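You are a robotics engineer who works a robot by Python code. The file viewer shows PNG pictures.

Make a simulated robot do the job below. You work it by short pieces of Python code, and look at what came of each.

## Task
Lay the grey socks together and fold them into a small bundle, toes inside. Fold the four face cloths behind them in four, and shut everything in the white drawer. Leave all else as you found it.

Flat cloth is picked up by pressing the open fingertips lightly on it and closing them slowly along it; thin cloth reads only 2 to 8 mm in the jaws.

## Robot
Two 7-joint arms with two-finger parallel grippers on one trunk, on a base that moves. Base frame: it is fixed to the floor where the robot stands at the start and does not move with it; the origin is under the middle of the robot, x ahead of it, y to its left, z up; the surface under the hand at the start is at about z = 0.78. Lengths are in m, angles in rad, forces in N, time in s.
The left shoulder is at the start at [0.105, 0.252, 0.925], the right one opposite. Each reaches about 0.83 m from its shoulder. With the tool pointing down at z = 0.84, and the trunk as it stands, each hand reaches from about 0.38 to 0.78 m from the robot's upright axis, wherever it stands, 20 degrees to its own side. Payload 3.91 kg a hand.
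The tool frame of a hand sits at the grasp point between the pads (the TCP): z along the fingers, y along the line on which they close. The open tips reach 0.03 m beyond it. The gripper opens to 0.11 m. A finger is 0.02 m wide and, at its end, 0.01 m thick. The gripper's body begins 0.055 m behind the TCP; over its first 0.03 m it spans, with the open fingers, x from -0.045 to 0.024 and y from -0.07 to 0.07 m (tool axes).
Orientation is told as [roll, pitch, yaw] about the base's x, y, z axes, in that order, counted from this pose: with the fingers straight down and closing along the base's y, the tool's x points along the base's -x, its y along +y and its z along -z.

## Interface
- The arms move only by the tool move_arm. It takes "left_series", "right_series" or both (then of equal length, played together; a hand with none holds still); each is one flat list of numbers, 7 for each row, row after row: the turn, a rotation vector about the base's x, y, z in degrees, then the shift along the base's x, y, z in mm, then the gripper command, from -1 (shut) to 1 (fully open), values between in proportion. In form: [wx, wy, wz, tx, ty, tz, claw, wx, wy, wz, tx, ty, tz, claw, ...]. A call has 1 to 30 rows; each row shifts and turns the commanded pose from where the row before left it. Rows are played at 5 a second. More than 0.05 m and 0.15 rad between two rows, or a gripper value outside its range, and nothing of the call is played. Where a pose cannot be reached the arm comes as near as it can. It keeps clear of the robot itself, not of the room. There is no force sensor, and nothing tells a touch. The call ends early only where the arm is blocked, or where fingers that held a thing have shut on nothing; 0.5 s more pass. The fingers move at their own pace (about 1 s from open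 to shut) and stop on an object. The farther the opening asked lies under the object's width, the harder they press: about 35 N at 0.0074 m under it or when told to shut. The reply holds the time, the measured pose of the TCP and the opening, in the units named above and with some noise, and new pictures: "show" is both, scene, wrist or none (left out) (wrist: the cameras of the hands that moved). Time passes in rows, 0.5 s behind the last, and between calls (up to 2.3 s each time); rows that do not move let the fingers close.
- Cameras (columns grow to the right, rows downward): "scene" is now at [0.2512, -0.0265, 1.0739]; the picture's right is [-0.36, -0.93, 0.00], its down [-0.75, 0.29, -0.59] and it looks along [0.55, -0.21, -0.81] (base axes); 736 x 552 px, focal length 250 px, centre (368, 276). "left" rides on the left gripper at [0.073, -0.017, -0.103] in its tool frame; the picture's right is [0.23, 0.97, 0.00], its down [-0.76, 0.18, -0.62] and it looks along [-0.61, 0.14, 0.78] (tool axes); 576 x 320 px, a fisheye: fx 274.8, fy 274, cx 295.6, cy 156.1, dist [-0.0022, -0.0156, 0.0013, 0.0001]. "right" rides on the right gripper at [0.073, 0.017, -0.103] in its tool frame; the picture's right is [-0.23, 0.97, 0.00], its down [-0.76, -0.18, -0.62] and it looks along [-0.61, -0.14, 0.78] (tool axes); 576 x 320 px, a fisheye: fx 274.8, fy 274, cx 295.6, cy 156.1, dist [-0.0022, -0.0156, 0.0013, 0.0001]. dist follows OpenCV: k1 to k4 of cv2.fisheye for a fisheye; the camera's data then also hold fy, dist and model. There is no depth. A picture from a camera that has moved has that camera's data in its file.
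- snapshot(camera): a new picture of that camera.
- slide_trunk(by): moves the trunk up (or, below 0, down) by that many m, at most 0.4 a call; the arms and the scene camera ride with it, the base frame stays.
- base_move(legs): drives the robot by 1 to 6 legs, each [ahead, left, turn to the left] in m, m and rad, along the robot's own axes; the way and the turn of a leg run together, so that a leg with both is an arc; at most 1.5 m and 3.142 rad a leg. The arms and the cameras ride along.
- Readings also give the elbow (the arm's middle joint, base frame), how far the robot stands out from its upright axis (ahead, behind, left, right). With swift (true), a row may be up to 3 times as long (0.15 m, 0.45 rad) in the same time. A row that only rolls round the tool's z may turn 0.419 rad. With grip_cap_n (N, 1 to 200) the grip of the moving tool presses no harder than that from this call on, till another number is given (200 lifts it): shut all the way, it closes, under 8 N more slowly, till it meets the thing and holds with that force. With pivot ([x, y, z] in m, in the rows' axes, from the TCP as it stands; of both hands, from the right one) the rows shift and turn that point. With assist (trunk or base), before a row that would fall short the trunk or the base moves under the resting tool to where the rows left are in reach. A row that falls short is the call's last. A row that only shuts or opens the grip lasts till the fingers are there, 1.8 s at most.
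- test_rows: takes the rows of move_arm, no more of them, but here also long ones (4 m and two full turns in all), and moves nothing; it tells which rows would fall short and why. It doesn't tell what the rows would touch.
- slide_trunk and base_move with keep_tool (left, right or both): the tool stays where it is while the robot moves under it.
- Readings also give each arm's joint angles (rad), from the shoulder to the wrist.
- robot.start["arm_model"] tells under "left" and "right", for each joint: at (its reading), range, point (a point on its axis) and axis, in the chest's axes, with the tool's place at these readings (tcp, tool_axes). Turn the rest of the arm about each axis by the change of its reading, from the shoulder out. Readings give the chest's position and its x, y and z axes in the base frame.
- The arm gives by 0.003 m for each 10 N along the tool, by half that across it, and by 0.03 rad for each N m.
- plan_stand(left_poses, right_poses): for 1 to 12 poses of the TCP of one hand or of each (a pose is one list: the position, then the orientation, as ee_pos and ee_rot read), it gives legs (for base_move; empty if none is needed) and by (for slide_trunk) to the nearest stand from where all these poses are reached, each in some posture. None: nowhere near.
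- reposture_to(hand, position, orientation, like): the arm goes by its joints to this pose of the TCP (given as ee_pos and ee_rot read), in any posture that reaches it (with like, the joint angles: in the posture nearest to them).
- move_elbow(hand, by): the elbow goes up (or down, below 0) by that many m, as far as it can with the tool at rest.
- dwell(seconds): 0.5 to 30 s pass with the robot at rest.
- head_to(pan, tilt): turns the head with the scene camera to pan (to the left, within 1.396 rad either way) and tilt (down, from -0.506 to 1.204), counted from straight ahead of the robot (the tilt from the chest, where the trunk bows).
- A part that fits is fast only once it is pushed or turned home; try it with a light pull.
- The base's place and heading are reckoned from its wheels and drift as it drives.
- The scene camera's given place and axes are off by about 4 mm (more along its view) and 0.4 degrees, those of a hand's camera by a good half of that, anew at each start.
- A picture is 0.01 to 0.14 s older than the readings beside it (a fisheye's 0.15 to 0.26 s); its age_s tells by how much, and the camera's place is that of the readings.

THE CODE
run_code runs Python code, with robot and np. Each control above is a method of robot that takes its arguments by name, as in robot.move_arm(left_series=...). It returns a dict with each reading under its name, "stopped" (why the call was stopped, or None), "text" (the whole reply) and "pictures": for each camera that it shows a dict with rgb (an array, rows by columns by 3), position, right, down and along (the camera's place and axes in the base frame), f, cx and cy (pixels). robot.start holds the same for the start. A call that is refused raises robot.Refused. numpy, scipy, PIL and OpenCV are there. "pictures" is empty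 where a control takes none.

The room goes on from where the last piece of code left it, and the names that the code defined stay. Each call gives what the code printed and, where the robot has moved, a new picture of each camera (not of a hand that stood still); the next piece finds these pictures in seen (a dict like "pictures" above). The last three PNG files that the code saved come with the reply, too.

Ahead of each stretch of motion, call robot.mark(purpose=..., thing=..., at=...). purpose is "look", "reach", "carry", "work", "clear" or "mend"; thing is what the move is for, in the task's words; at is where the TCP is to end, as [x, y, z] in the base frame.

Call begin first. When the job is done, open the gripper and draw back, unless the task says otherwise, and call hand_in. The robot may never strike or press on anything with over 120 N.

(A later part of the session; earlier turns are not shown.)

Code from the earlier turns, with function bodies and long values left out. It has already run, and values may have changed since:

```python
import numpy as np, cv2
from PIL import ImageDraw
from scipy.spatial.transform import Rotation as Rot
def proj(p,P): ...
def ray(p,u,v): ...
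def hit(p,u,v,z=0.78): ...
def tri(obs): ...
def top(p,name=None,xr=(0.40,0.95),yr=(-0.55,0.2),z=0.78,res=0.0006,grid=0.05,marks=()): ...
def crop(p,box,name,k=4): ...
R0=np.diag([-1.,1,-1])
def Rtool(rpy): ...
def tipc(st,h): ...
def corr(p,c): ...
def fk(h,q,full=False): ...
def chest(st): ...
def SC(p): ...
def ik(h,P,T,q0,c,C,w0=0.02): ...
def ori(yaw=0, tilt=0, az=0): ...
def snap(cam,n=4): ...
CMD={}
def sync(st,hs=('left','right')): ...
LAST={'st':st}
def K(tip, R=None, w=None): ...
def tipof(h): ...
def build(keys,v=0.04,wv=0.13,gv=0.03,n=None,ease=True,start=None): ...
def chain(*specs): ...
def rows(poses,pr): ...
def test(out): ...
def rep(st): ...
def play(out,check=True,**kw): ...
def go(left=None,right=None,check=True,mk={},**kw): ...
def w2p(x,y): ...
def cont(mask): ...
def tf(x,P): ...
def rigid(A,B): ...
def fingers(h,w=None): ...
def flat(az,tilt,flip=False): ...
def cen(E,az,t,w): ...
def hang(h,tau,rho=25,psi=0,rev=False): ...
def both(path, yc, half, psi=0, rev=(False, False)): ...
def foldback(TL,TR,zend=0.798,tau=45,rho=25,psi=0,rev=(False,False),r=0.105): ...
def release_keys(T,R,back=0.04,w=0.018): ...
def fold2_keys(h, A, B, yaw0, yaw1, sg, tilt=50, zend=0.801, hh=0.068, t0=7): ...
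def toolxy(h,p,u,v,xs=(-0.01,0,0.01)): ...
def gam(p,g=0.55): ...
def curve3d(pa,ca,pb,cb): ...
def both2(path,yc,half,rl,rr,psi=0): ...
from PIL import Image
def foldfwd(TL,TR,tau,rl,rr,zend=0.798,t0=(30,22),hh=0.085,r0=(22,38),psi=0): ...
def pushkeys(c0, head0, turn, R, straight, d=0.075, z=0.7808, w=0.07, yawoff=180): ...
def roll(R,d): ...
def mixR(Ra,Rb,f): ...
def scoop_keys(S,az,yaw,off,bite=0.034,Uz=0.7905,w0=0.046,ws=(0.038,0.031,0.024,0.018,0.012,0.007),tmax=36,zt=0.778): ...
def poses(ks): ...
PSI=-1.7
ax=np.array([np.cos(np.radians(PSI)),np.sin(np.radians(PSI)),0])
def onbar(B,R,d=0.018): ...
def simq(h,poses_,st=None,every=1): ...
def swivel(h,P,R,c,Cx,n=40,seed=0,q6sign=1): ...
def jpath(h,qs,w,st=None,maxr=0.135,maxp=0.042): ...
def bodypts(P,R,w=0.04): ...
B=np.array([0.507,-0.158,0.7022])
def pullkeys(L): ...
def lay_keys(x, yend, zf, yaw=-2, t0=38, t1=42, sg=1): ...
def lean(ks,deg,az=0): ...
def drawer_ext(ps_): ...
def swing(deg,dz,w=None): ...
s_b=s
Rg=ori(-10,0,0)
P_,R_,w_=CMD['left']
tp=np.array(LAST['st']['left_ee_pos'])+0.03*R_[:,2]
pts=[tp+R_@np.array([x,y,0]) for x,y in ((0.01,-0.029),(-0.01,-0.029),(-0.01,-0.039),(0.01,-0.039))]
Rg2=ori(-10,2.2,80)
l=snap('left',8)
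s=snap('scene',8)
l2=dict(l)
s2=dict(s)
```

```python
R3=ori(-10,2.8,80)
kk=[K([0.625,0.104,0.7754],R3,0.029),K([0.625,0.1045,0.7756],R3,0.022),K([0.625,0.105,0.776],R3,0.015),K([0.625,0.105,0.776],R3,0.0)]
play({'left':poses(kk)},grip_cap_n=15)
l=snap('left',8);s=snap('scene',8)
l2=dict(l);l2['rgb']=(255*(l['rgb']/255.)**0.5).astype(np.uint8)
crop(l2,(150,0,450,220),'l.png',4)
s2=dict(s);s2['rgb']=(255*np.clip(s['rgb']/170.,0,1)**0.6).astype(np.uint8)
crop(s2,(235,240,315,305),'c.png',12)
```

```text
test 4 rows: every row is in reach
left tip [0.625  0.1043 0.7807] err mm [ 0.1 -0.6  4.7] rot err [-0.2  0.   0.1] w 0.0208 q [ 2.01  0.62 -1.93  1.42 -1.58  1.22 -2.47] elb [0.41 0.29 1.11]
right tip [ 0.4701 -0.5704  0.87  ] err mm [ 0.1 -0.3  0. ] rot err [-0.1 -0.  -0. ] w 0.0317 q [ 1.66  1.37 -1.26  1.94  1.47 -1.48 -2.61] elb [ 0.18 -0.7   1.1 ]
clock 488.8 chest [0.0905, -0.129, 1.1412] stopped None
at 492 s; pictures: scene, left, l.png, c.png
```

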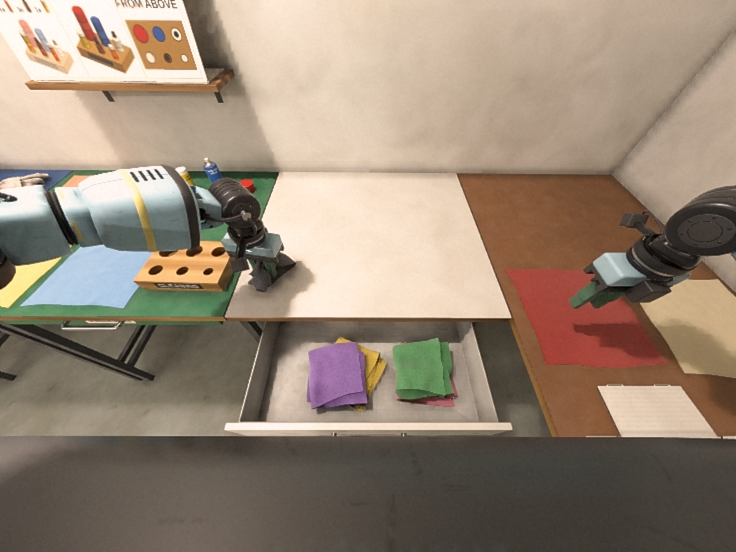

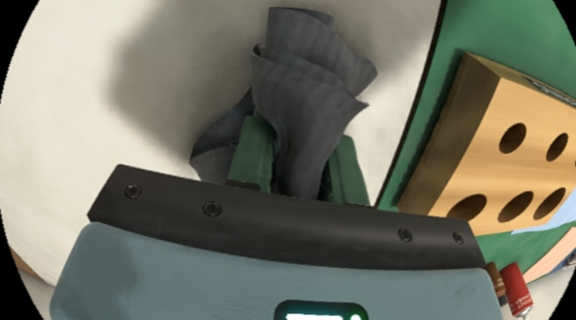

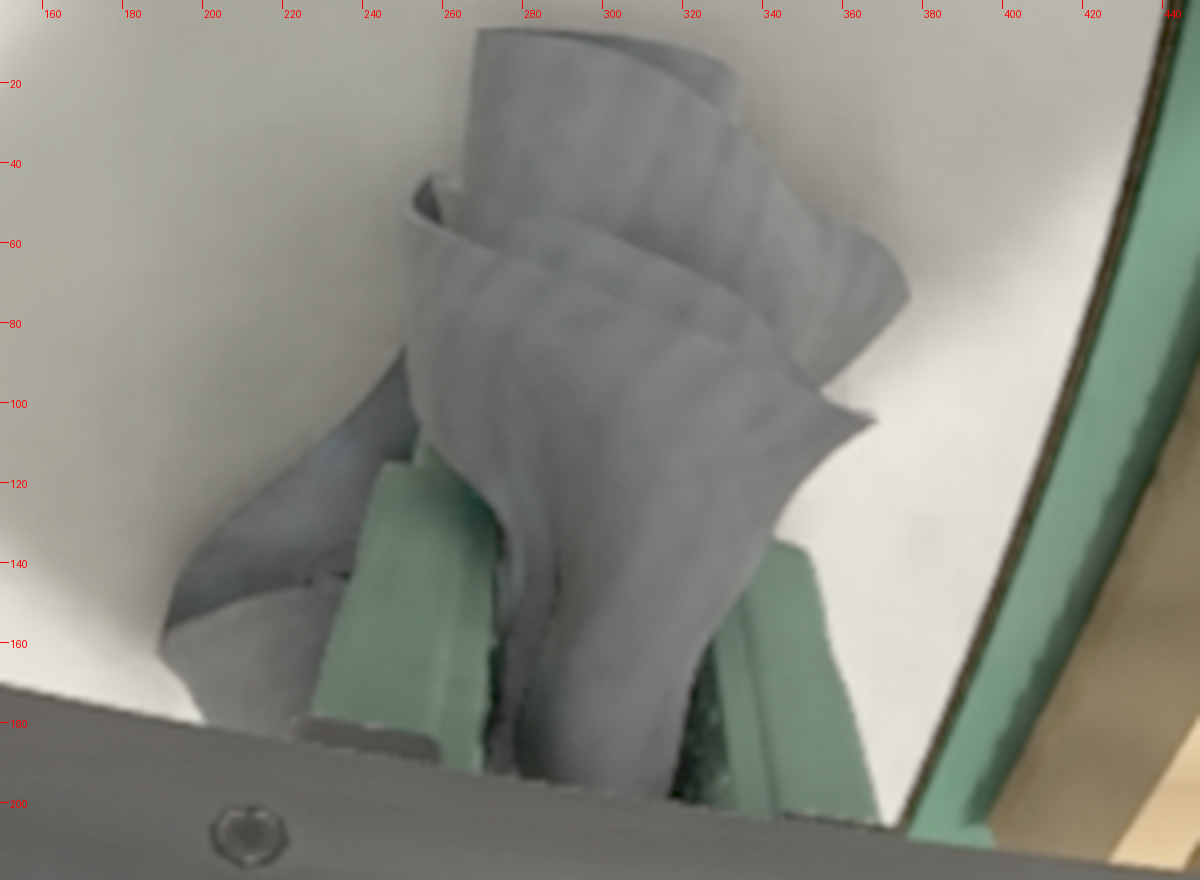

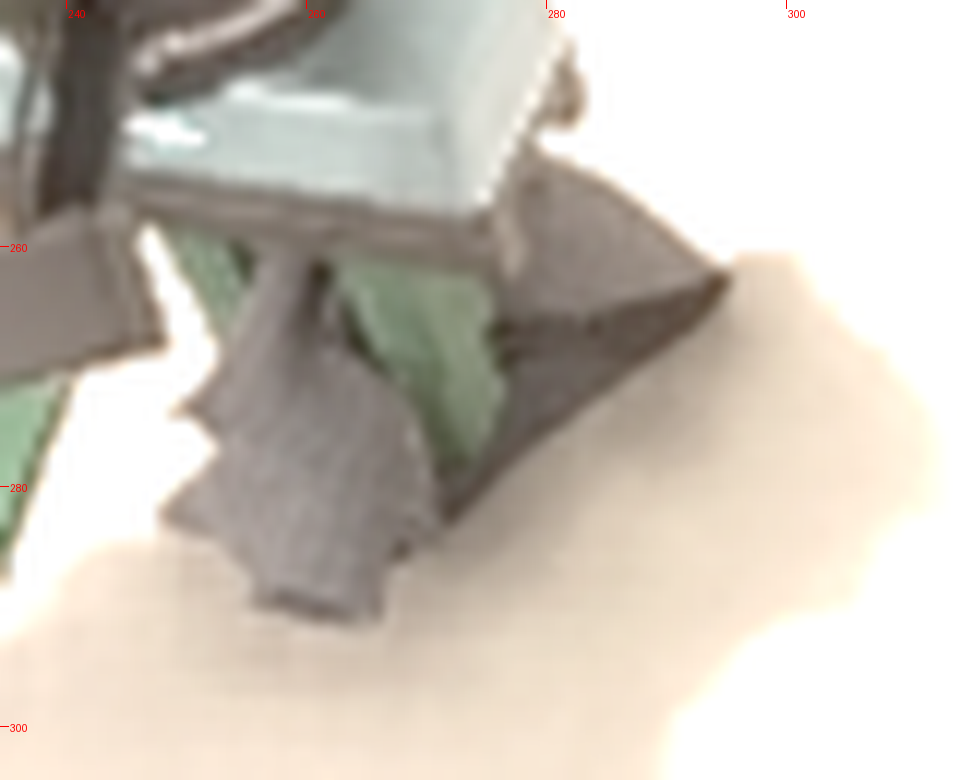

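```python
robot.mark(purpose='carry',thing='grey socks',at=[0.41,0.045,0.70])
la=l
go(left=[K([0.622,0.101,0.82],R3)],v=0.011)
l=snap('left',8);s=snap('scene',8)
l2=dict(l);l2['rgb']=(255*(l['rgb']/255.)**0.5).astype(np.uint8)
crop(l2,(150,0,450,220),'l.png',4)
s2=dict(s);s2['rgb']=(255*np.clip(s['rgb']/200.,0,1)**0.6).astype(np.uint8)
crop(s2,(225,225,315,305),'c.png',11)
```

```text
test 6 rows: every row is in reach
left tip [0.6219 0.1011 0.822 ] err mm [-0.   0.1  2. ] rot err [-0.1  0.1  0. ] w 0.0195 q [ 2.08  0.65 -1.9   1.48 -1.55  1.3  -2.45] elb [0.41 0.29 1.13]
right tip [ 0.4703 -0.5702  0.8699] err mm [ 0.4 -0.1 -0.1] rot err [-0.1  0.1  0.1] w 0.0317 q [ 1.66  1.37 -1.26  1.94  1.47 -1.48 -2.61] elb [ 0.18 -0.7   1.1 ]
clock 493.3 chest [0.0909, -0.1289, 1.1411] stopped None
at 493 s; pictures: scene, left, l.png, c.png
```

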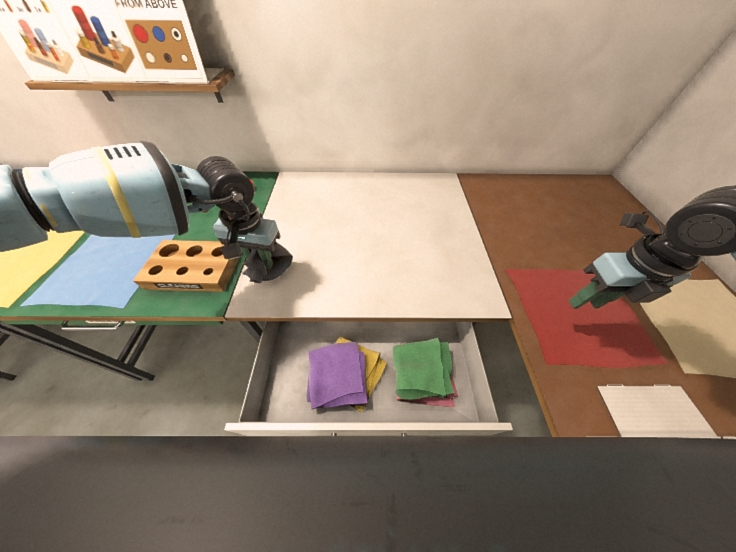

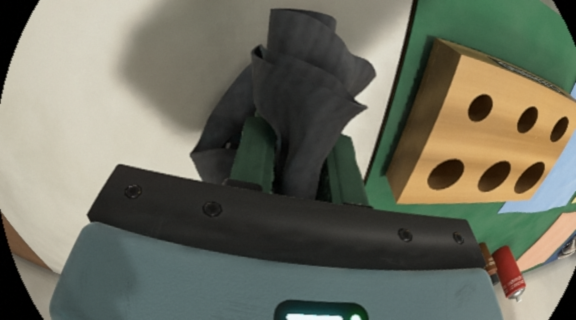

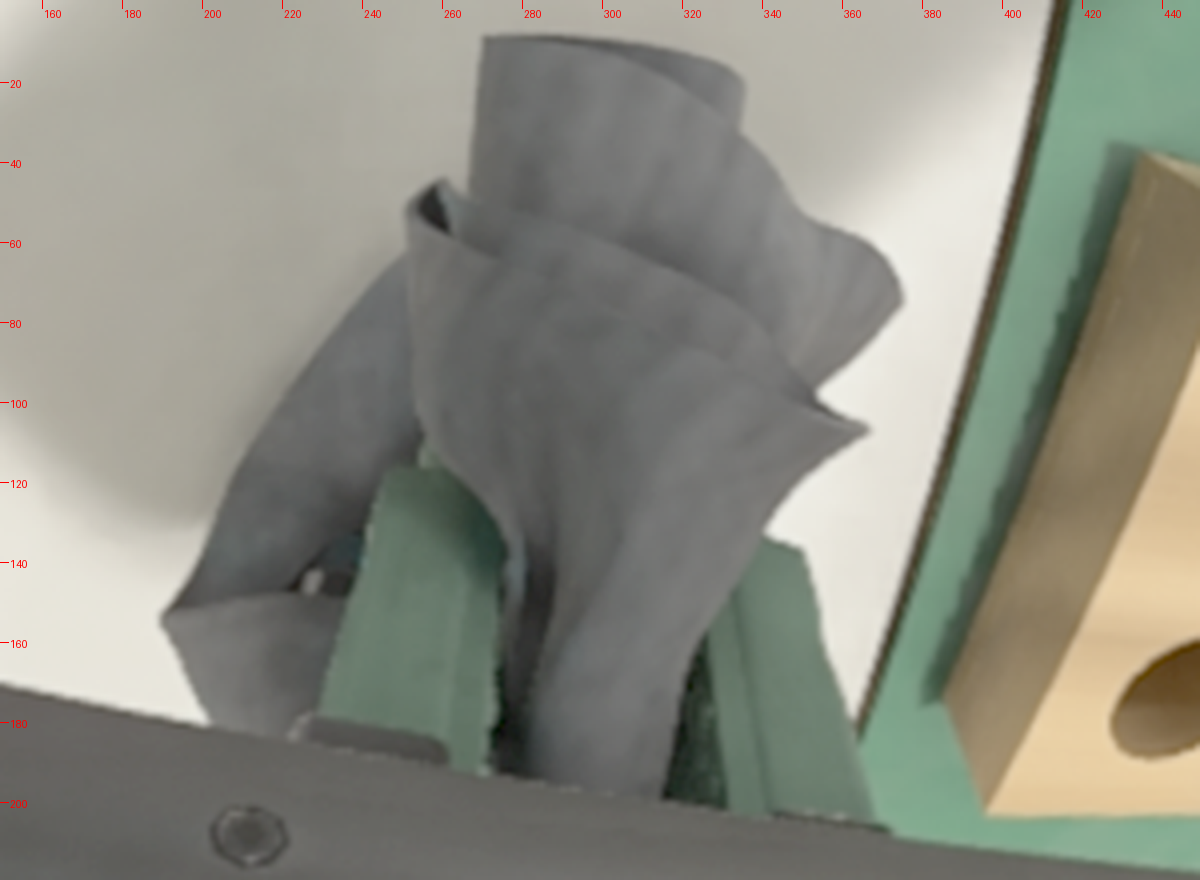

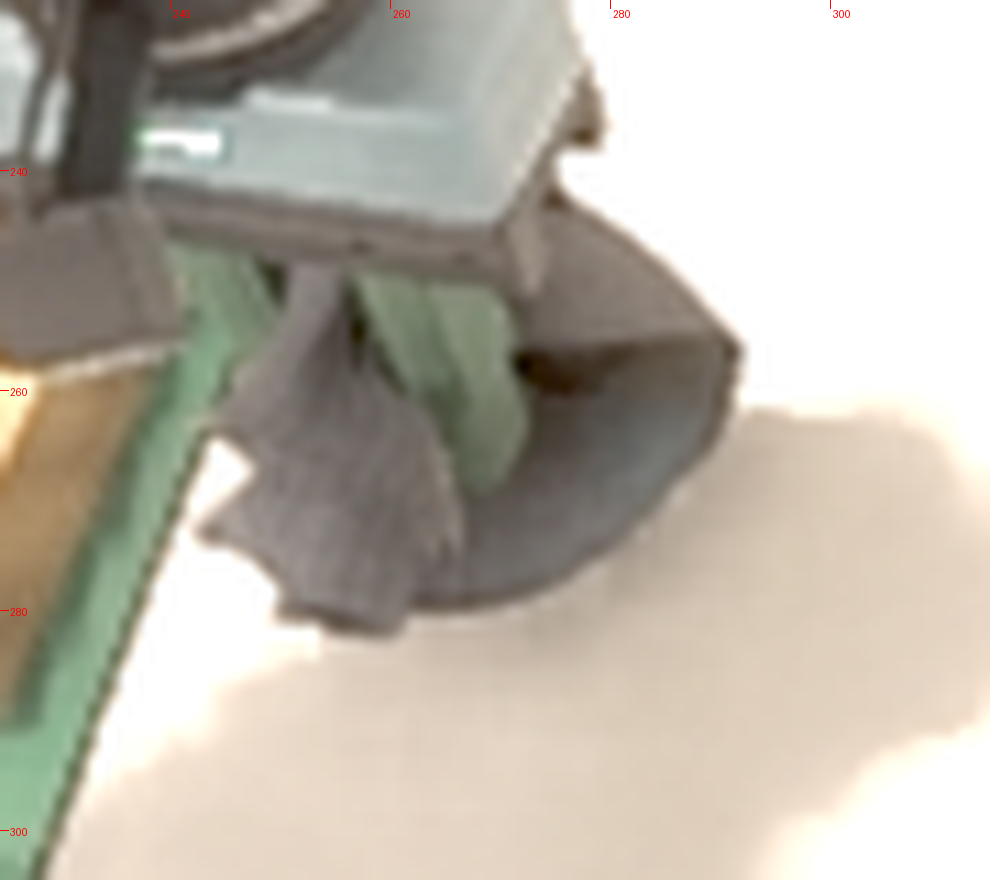

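```python
Rp=ori(10,8,100)
kk=[K([0.59,0.092,0.838],ori(-8,3,82)),K([0.49,0.06,0.838],ori(0,5,90)),K([0.412,0.042,0.80],ori(8,8,98)),K([0.395,0.036,0.745],Rp),K([0.394,0.036,0.705],Rp)]
o=build({'left':kk},v=[0.02,0.03,0.028,0.022,0.016])
bp=np.concatenate([bodypts(p,r,0.02) for p,r,w in o['left']]);print(bp[bp[:,1]>0.09][:,2].min())
robot.mark(purpose='carry',thing='grey socks',at=[0.394,0.048,0.692])
play(o)
l=snap('left',8);s=snap('scene',8)
l2=dict(l);l2['rgb']=(255*(l['rgb']/255.)**0.5).astype(np.uint8)
crop(l2,(100,0,480,220),'l.png',3)
s2=dict(s);s2['rgb']=(255*np.clip(s['rgb']/220.,0,1)**0.6).astype(np.uint8)
crop(s2,(220,310,350,430),'c.png',8)
```

```text
0.7989149029102378
test 15 rows: every row is in reach
left tip [0.3939 0.0362 0.7066] err mm [-0.   0.   1.6] rot err [0.3 0.2 0. ] w 0.0182 q [ 1.87  0.6  -2.1   2.1  -2.    1.27 -1.3 ] elb [0.41 0.28 1.07]
right tip [ 0.4704 -0.5702  0.8699] err mm [ 0.5 -0.1 -0.1] rot err [-0.1  0.1  0.1] w 0.0317 q [ 1.66  1.37 -1.26  1.94  1.47 -1.48 -2.61] elb [ 0.18 -0.7   1.11]
clock 496.7 chest [0.0908, -0.1291, 1.1418] stopped None
at 498 s; pictures: scene, left, l.png, c.png
```

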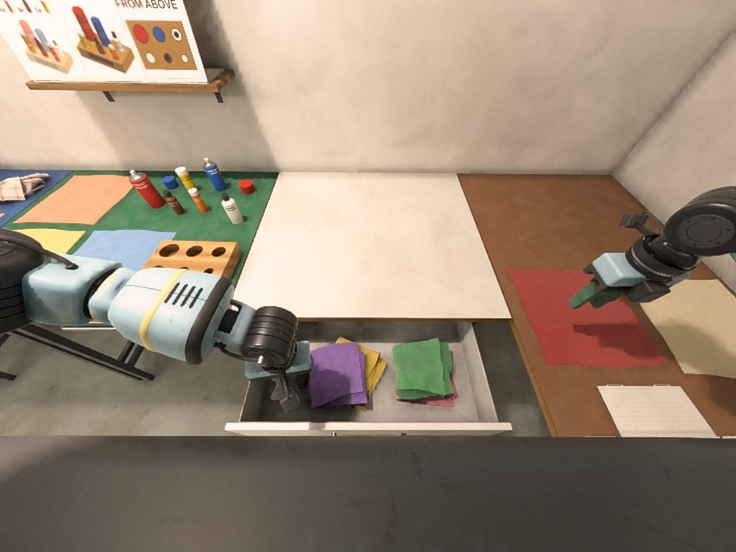

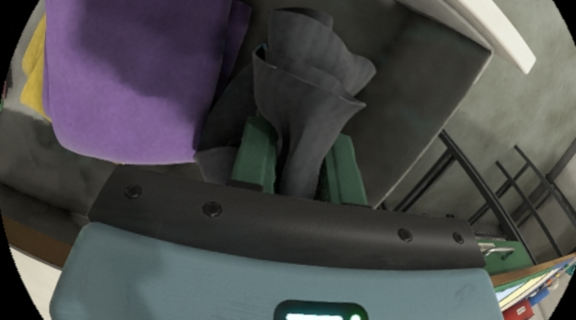

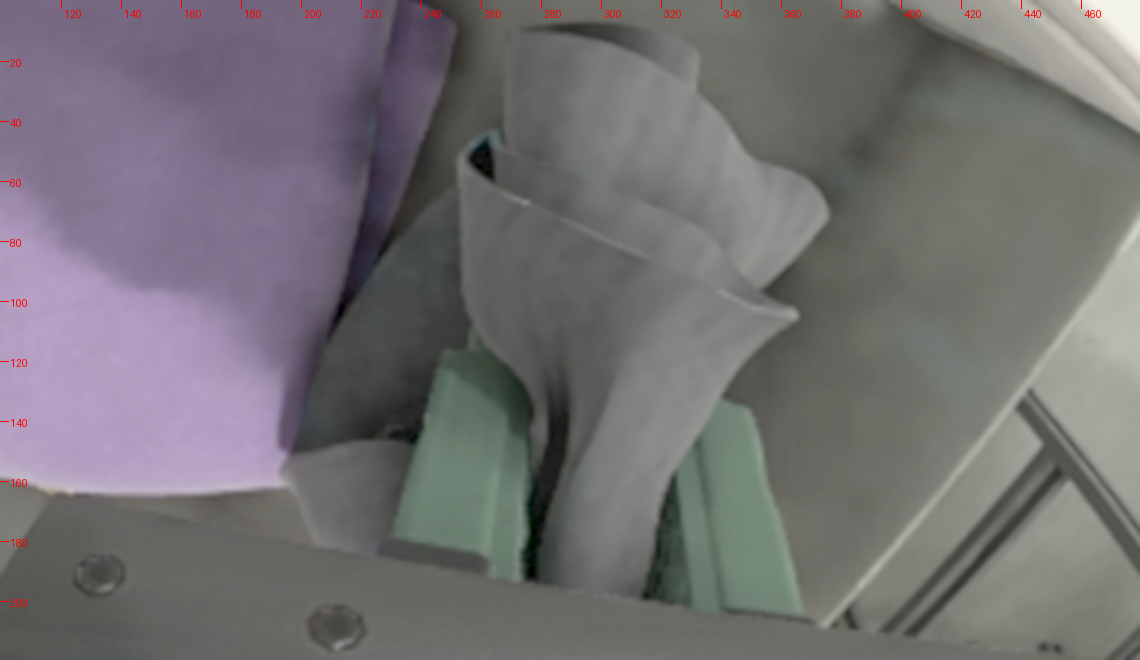

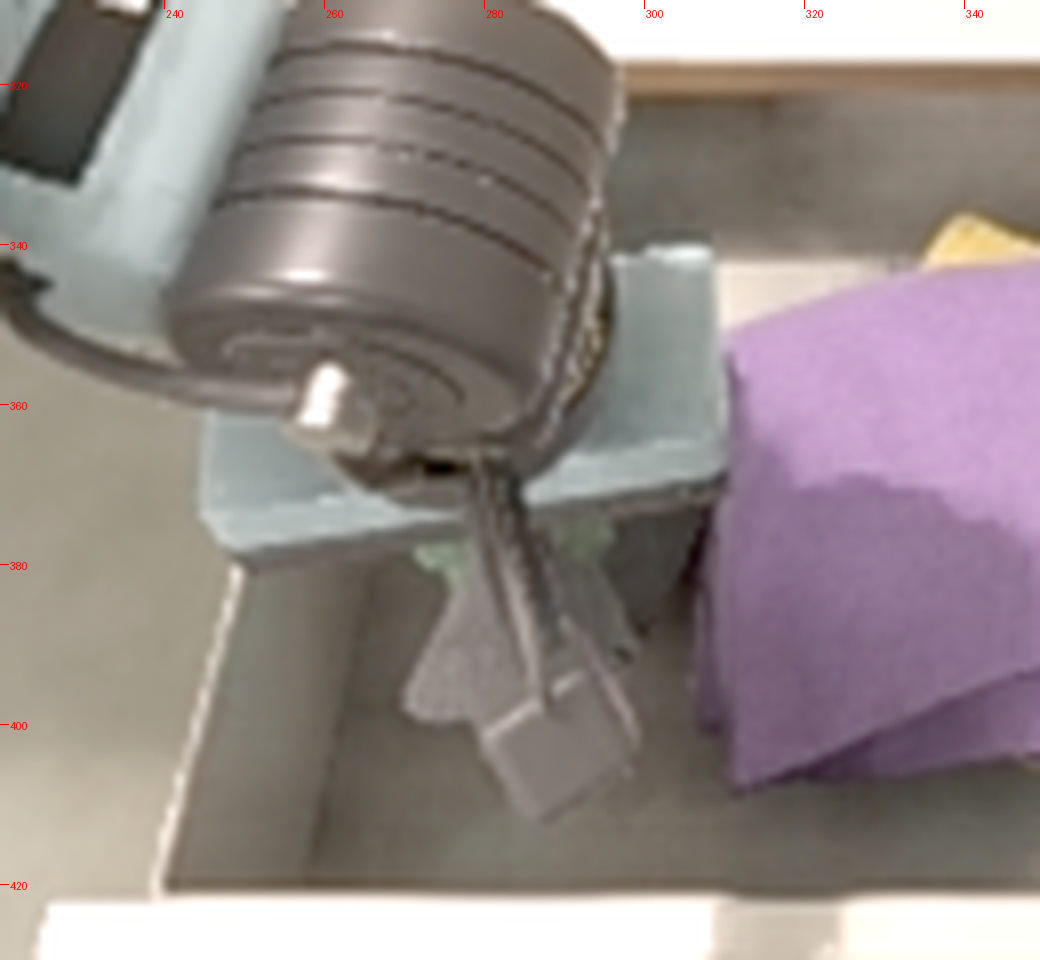

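```python
print([hit(l,u,v,0.656).round(3).tolist() for u,v in ((380,62),(405,20))],[hit(l,u,v,0.744).round(3).tolist() for u,v in ((440,132),(376,207))])
kk=[K([0.393,0.046,0.682],Rp),K([0.392,0.057,0.6615],ori(10,9,100))]
o=build({'left':kk},v=0.01)
p_,r_,w_=o['left'][-1];print(bodypts(p_,r_,0.06).round(3)[:12])
robot.mark(purpose='carry',thing='grey socks',at=list(map(float,p_)))
play(o)
l=snap('left',8)
l2=dict(l);l2['rgb']=(255*(l['rgb']/255.)**0.5).astype(np.uint8)
crop(l2,(100,0,480,220),'l.png',3)
```

```text
[[0.357, 0.097, 0.656], [0.319, 0.098, 0.656]] [[0.36, 0.095, 0.744], [0.418, 0.093, 0.744]]
[[ 0.451 -0.016  0.735]
 [ 0.451 -0.021  0.764]
 [ 0.427  0.12   0.756]
 [ 0.427  0.115  0.786]
 [ 0.383 -0.028  0.735]
 [ 0.383 -0.033  0.764]
 [ 0.359  0.108  0.756]
 [ 0.359  0.103  0.786]
 [ 0.409  0.02   0.655]
 [ 0.395  0.098  0.668]
 [ 0.389  0.016  0.655]
 [ 0.375  0.094  0.668]]
test 6 rows: every row is in reach
left tip [0.3911 0.0572 0.6631] err mm [-0.8  0.3  1.6] rot err [-0.2  0.1  0. ] w 0.0182 q [ 1.8   0.61 -2.16  2.02 -2.09  1.19 -1.32] elb [0.4  0.28 1.05]
right tip [ 0.4703 -0.5702  0.8698] err mm [ 0.4 -0.1 -0.2] rot err [-0.1  0.1  0.1] w 0.0317 q [ 1.66  1.37 -1.27  1.94  1.47 -1.48 -2.61] elb [ 0.18 -0.7   1.11]
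clock 499.8 chest [0.0909, -0.1292, 1.1426] stopped None
at 503 s; pictures: scene, left, l.png
```

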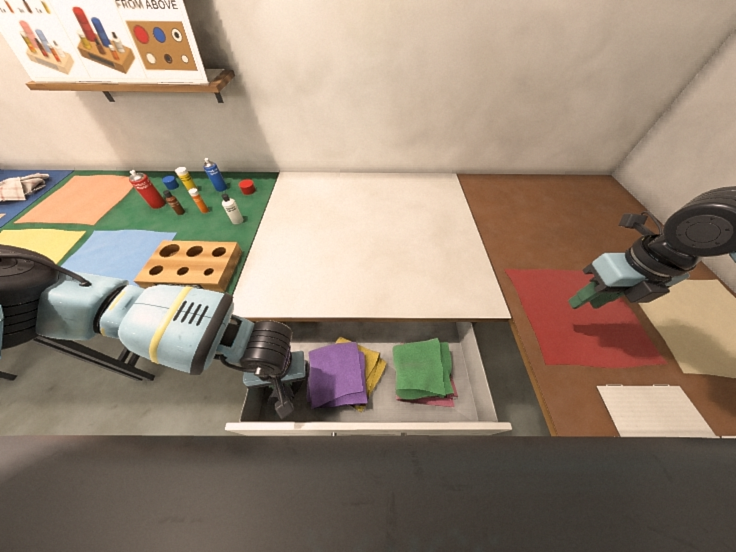

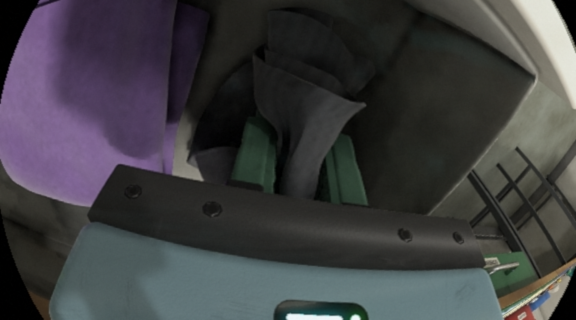

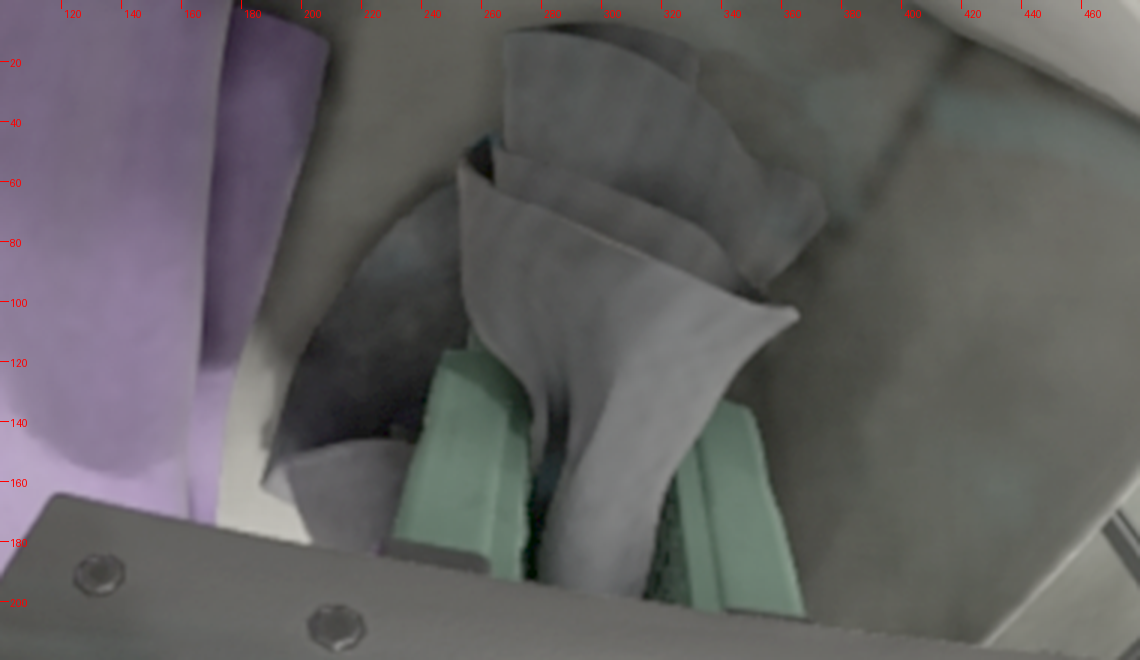

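```python
Rq=ori(10,8,100)
kk=[K([0.393,0.0505,0.665],Rq,0.04),K([0.394,0.0455,0.668],Rq,0.064),K([0.394,0.043,0.695],Rq,0.07),K([0.394,0.04,0.73],Rq,0.076),K([0.385,0.04,0.785],ori(6,4,100),0.076)]
o=build({'left':kk},v=[0.01,0.01,0.012,0.018,0.028],gv=0.008)
robot.mark(purpose='clear',thing='grey socks',at=list(map(float,o['left'][-1][0])))
play(o)
l=snap('left',10);s=snap('scene',8)
l2=dict(l);l2['rgb']=(255*(l['rgb']/255.)**0.5).astype(np.uint8)
crop(l2,(140,0,440,200),'l.png',4)
top(l2,'d.png',xr=(0.30,0.52),yr=(-0.06,0.13),z=0.675,res=0.00025,grid=0.02)
```

```text
test 16 rows: every row is in reach
left tip [0.3854 0.0401 0.7874] err mm [0.3 0.1 2.4] rot err [ 0.1 -0.1  0.1] w 0.0749 q [ 2.04  0.72 -2.04  2.31 -1.88  1.3  -1.36] elb [0.39 0.31 1.12]
right tip [ 0.4704 -0.5703  0.8698] err mm [ 0.5 -0.2 -0.2] rot err [-0.1  0.1  0.1] w 0.0317 q [ 1.66  1.37 -1.26  1.94  1.47 -1.48 -2.61] elb [ 0.18 -0.7   1.1 ]
clock 507.4 chest [0.0911, -0.1291, 1.1416] stopped None
at 507 s; pictures: scene, left, l.png, d.png
```

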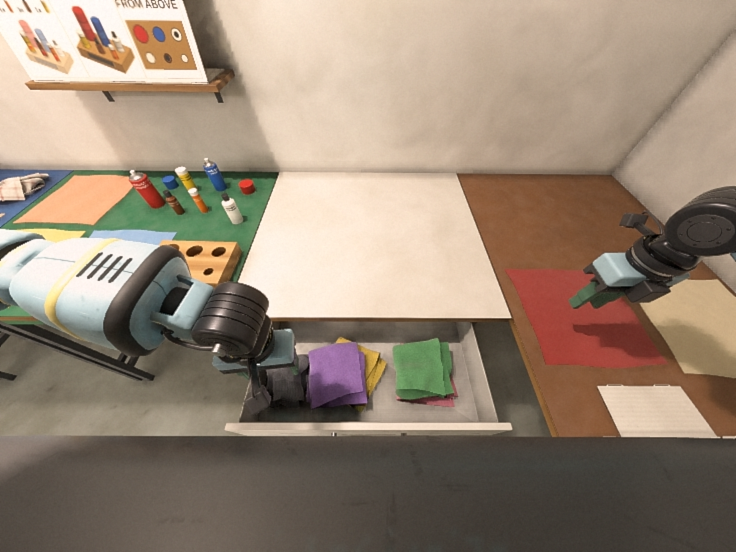

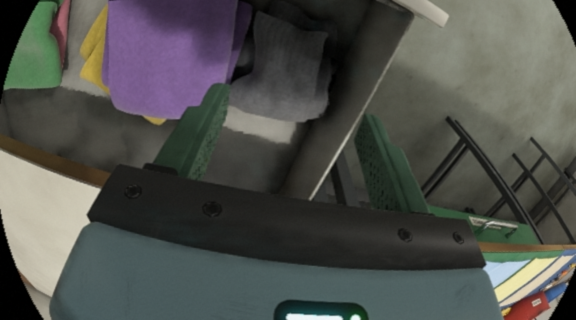

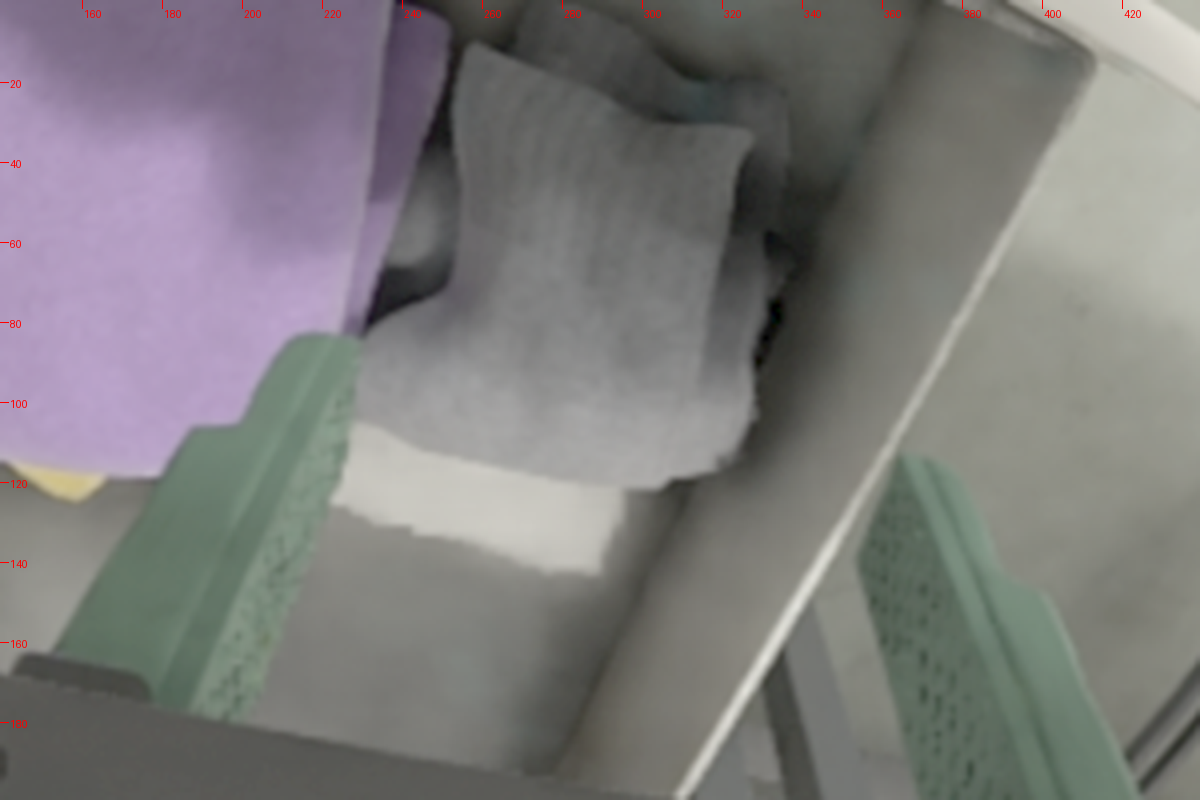

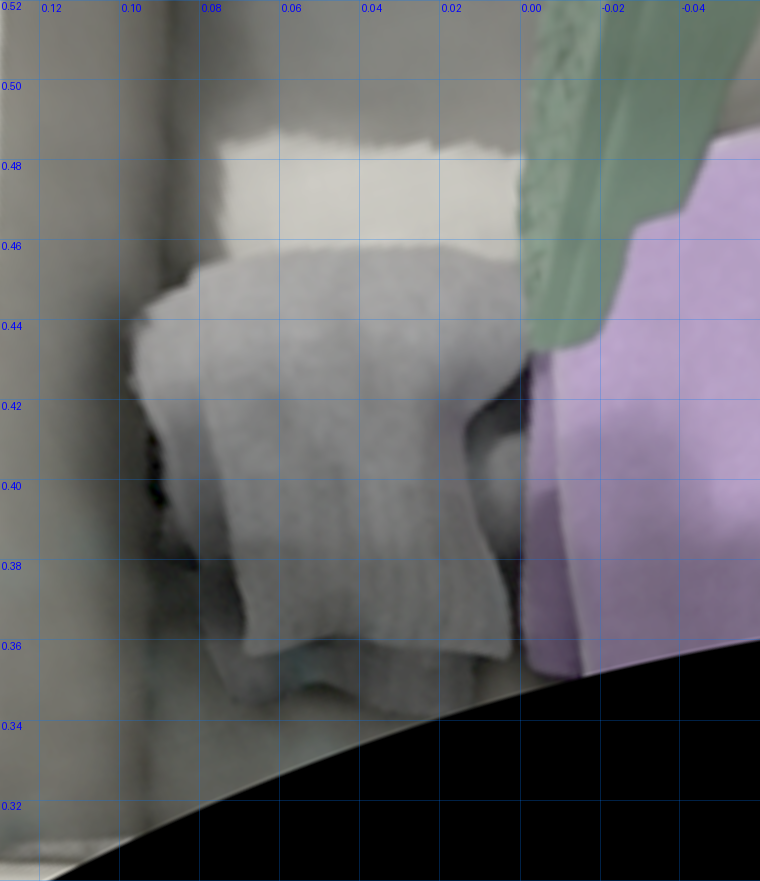

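```python
p0=robot.start['pictures']['scene']
Image.fromarray(p0['rgb']).crop((150,120,480,340)).resize((1320,880),Image.LANCZOS).save('s0.png')
l=snap('left',24);s=snap('scene',24)
l2=dict(l);l2['rgb']=(255*np.clip(l['rgb']/120.,0,1)**0.7).astype(np.uint8)
crop(l2,(215,0,350,125),'l.png',8)
s2=dict(s);s2['rgb']=(255*np.clip(s['rgb']/150.,0,1)**0.7).astype(np.uint8)
crop(s2,(255,345,325,420),'c.png',13)
```

```text
at 507 s; pictures: s0.png, l.png, c.png
```

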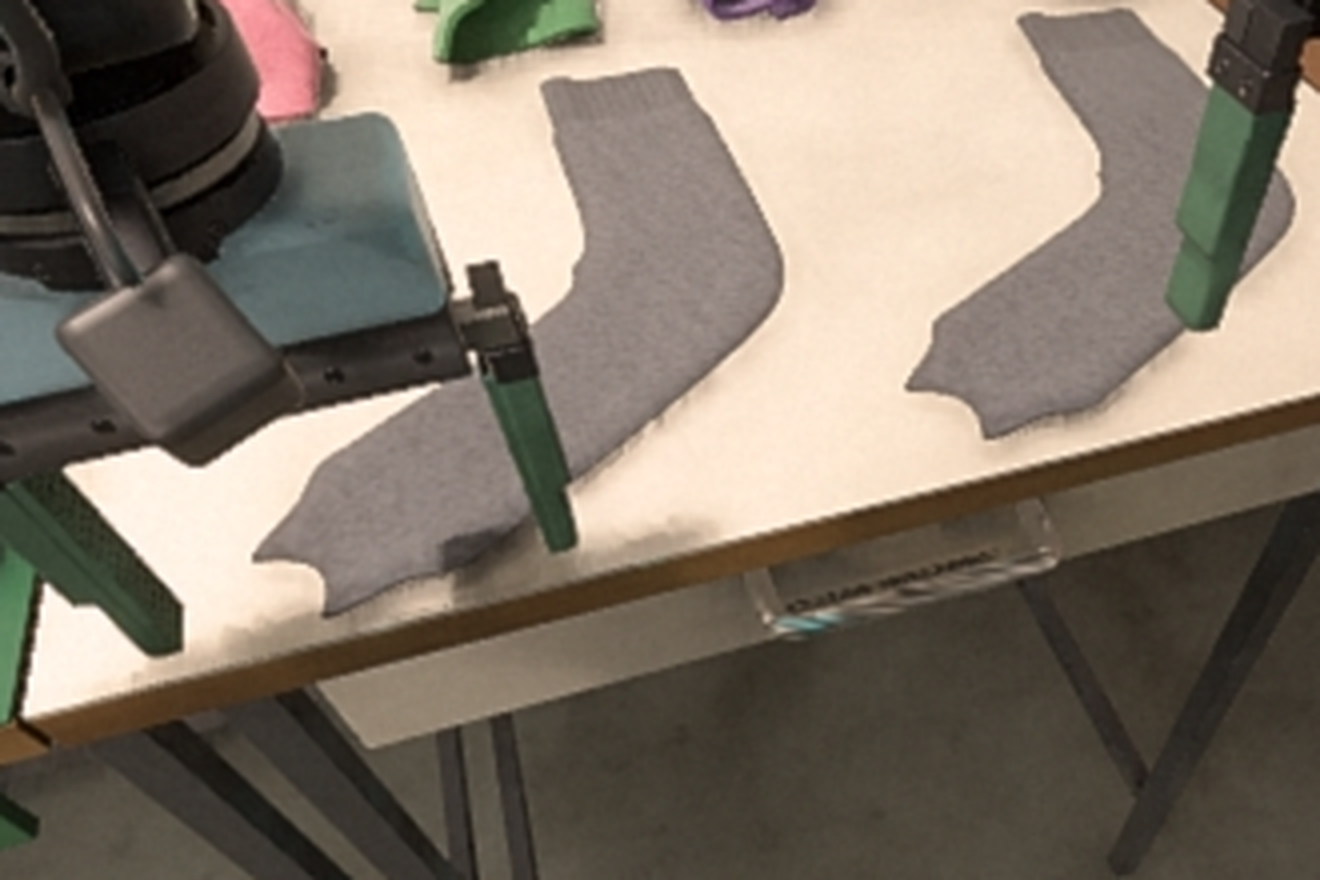

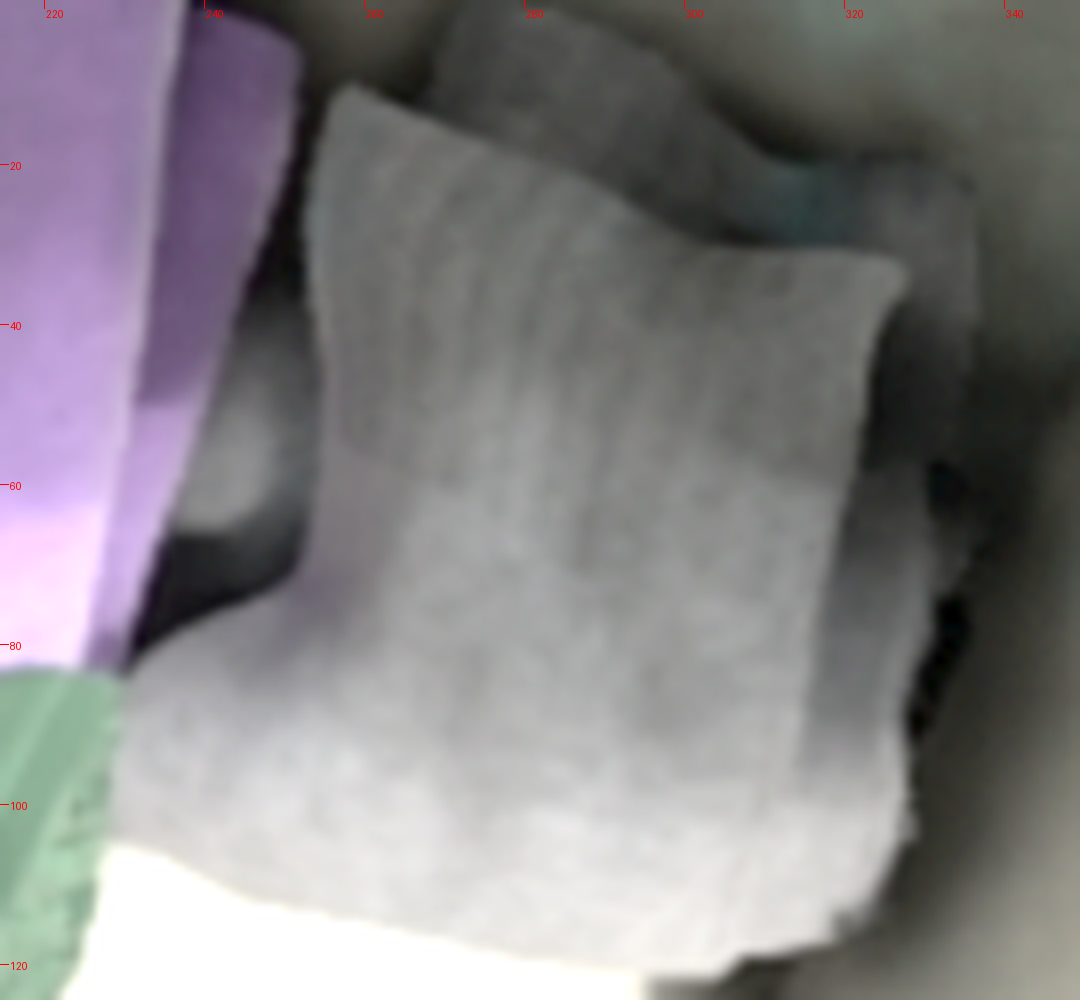

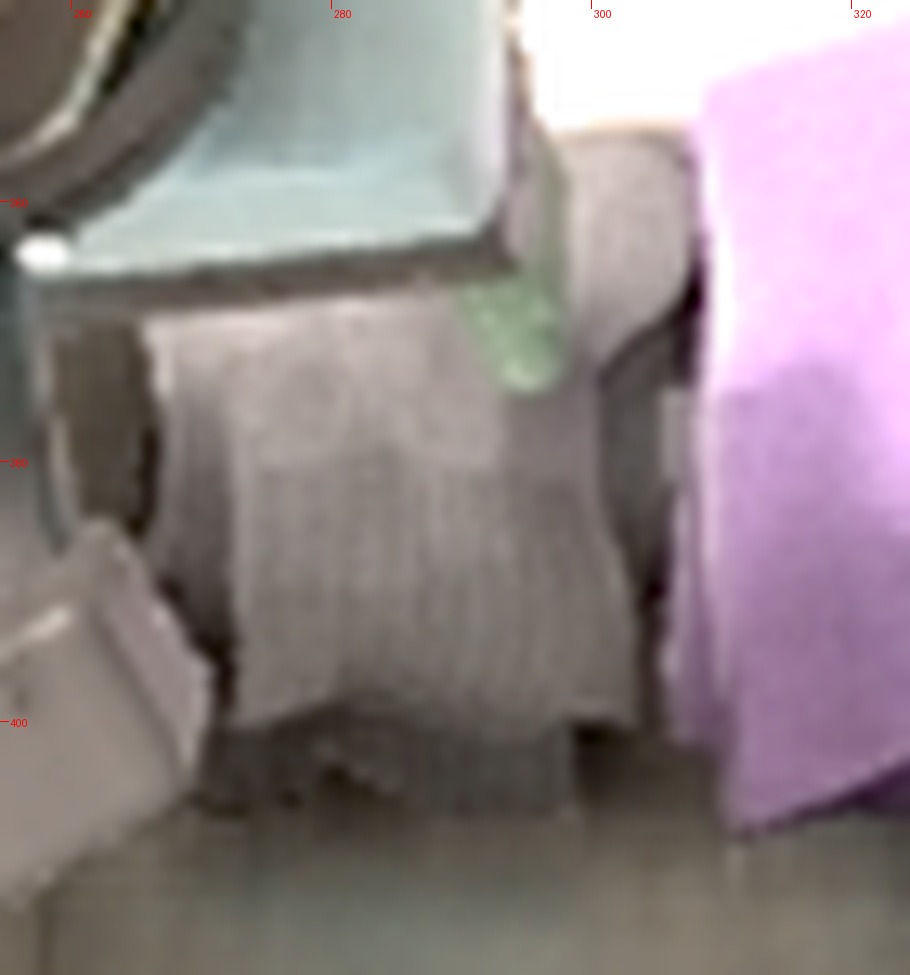

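```python
print('cuff R',tri([(l,257.5,10),(s,303.5,400.3)]),'cuff L',tri([(l,327.5,33),(s,272.3,400.5)]))
print('front top',[hit(s,u,v,0.752).round(3).tolist() for u,v in ((226,430),(368,430),(510,430))],B,ax,PSI)
kb=pullkeys([(0.262,12)])[0];print(kb[0].round(4),Rot.from_matrix(kb[1]@R0.T).as_euler('xyz',degrees=True).round(1))
kr=[K([0.44,-0.36,0.835],ori(-150,4,20),0.032),K([0.35,-0.195,0.80],ori(-119,7,0),0.032),K([0.258,-0.149,0.775],ori(-96,11,0),0.032),K(kb[0]-0.055*kb[1][:,2],kb[1],0.032)]
kl=[K([0.39,0.10,0.84],ori(8,3,100),0.08),K([0.385,0.20,0.875],ori(12,0,0),0.08),K([0.38,0.26,0.89],ori(15,0,0),0.08),K([0.38,0.27,0.89],ori(15,0,0),0.08)]
o=build({'right':kr,'left':kl},v=[0.045,0.04,0.03,0.02]);test(o)
simq('right',o['right'],every=3)
```

```text
cuff R (array([0.35685736, 0.00310293, 0.65951653]), [array([ 0.5, -1.2]), array([ 0.1, -0.6])]) cuff L (array([0.35503448, 0.06791413, 0.67770832]), [array([ 0.8, -1.1]), array([ 0.3, -0.6])])
front top [[0.293, 0.118, 0.752], [0.285, -0.142, 0.752], [0.277, -0.403, 0.752]] [ 0.507  -0.158   0.7022] [ 0.99955986 -0.02966624  0.        ] -1.7
[ 0.2493 -0.1483  0.6827] [ 12.1   5.9 -90.4]
test 17 rows: every row is in reach
1 [ 0.47  -0.547  0.867] [ 1.66  1.34 -1.27  1.99  1.45 -1.48 -2.59] elb [ 0.19 -0.7   1.1 ] wr [ 0.46 -0.55  1.09] 0.0 0.0
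4 [ 0.453 -0.418  0.846] [ 1.64  1.1  -1.33  2.19  1.32 -1.52 -2.48] elb [ 0.26 -0.67  1.07] wr [ 0.44 -0.42  1.07] 0.0 0.0
7 [ 0.421 -0.303  0.824] [ 1.63  0.79 -1.44  2.28  1.17 -1.61 -2.41] elb [ 0.33 -0.61  1.03] wr [ 0.4  -0.31  1.04] 0.0 0.0
10 [ 0.361 -0.205  0.803] [ 1.61  0.46 -1.58  2.31  1.03 -1.71 -2.36] elb [ 0.38 -0.51  1.  ] wr [ 0.34 -0.21  1.02] 0.0 0.0
13 [ 0.282 -0.156  0.785] [ 1.57  0.19 -1.77  2.37  0.89 -1.8  -2.35] elb [ 0.39 -0.43  0.97] wr [ 0.25 -0.16  1.  ] 0.0 0.0
16 [ 0.24  -0.151  0.746] [ 1.52  0.15 -1.99  2.4   0.66 -1.73 -2.4 ] elb [ 0.38 -0.41  0.96] wr [ 0.19 -0.17  0.96] 0.0 0.0
17 [ 0.238 -0.154  0.736] [ 1.52  0.17 -2.03  2.4   0.61 -1.69 -2.41] elb [ 0.38 -0.42  0.95] wr [ 0.19 -0.18  0.95] 0.0 0.0
at 507 s; pictures: scene
```

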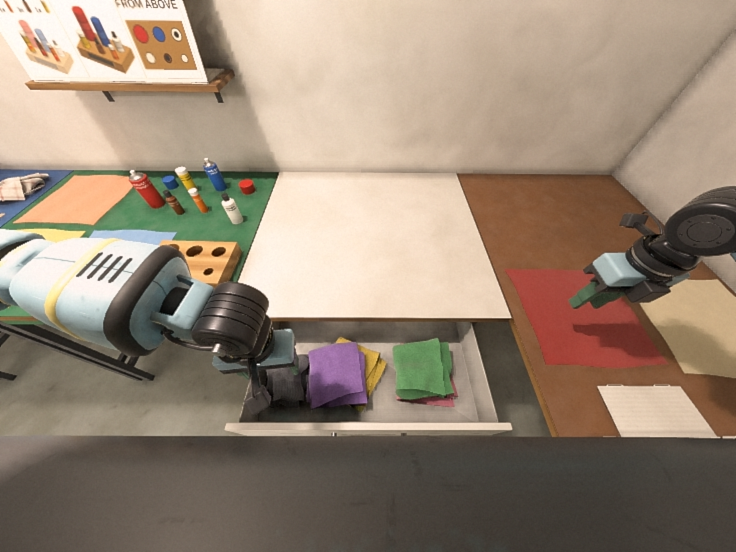

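```python
kr=[K([0.44,-0.36,0.835],ori(-150,4,20),0.032),K([0.35,-0.20,0.80],ori(-119,7,0),0.032),K([0.26,-0.155,0.775],ori(-96,11,0),0.032),K(kb[0]-0.055*kb[1][:,2],kb[1],0.032)]
o=build({'right':kr,'left':kl},v=[0.045,0.04,0.03,0.02])
print(drawer_ext(o['right']))
robot.mark(purpose='reach',thing='white drawer',at=list(map(float,kb[0]-0.03*kb[1][:,2])))
play(o)
r=snap('right',6);s=snap('scene',16)
r2=dict(r);r2['rgb']=(255*(r['rgb']/255.)**0.7).astype(np.uint8)
P_=np.array([B-0.262*ax+np.array([0.03,1,0])*d for d in(-0.04,0,0.04)]);uv=proj(r,P_);print(uv.round(1))
im=Image.fromarray(r2['rgb']).resize((1440,800),Image.LANCZOS);d=ImageDraw.Draw(im)
for u,v in uv: d.ellipse([u*2.5-4,v*2.5-4,u*2.5+4,v*2.5+4],outline=(255,0,0))
im.save('r.png')
s2=dict(s);s2['rgb']=(255*np.clip(s['rgb']/200.,0,1)**0.7).astype(np.uint8)
crop(s2,(245,335,335,420),'c.png',11)
```

```text
(np.float64(0.212), np.float64(0.266), np.float64(-0.165), np.float64(-0.143))
test 17 rows: every row is in reach
left tip [0.3801 0.2699 0.8924] err mm [0.1 0.  2.4] rot err [-0.1  0.1 -0.1] w 0.0778 q [ 2.32  1.65 -1.91  2.35 -1.63  1.54 -2.14] elb [0.13 0.46 1.12]
right tip [ 0.2377 -0.1536  0.7356] err mm [ 0.   0.  -0.6] rot err [ 0.   0.1 -0. ] w 0.0317 q [ 1.61  0.12 -2.1   2.4   0.65 -1.62 -2.32] elb [ 0.4  -0.4   0.98]
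clock 511.2 chest [0.0911, -0.1292, 1.1415] stopped None
[[307.7 139. ]
 [295.1  87.4]
 [280.4  29.1]]
at 511 s; pictures: scene, right, left, r.png, c.png
```

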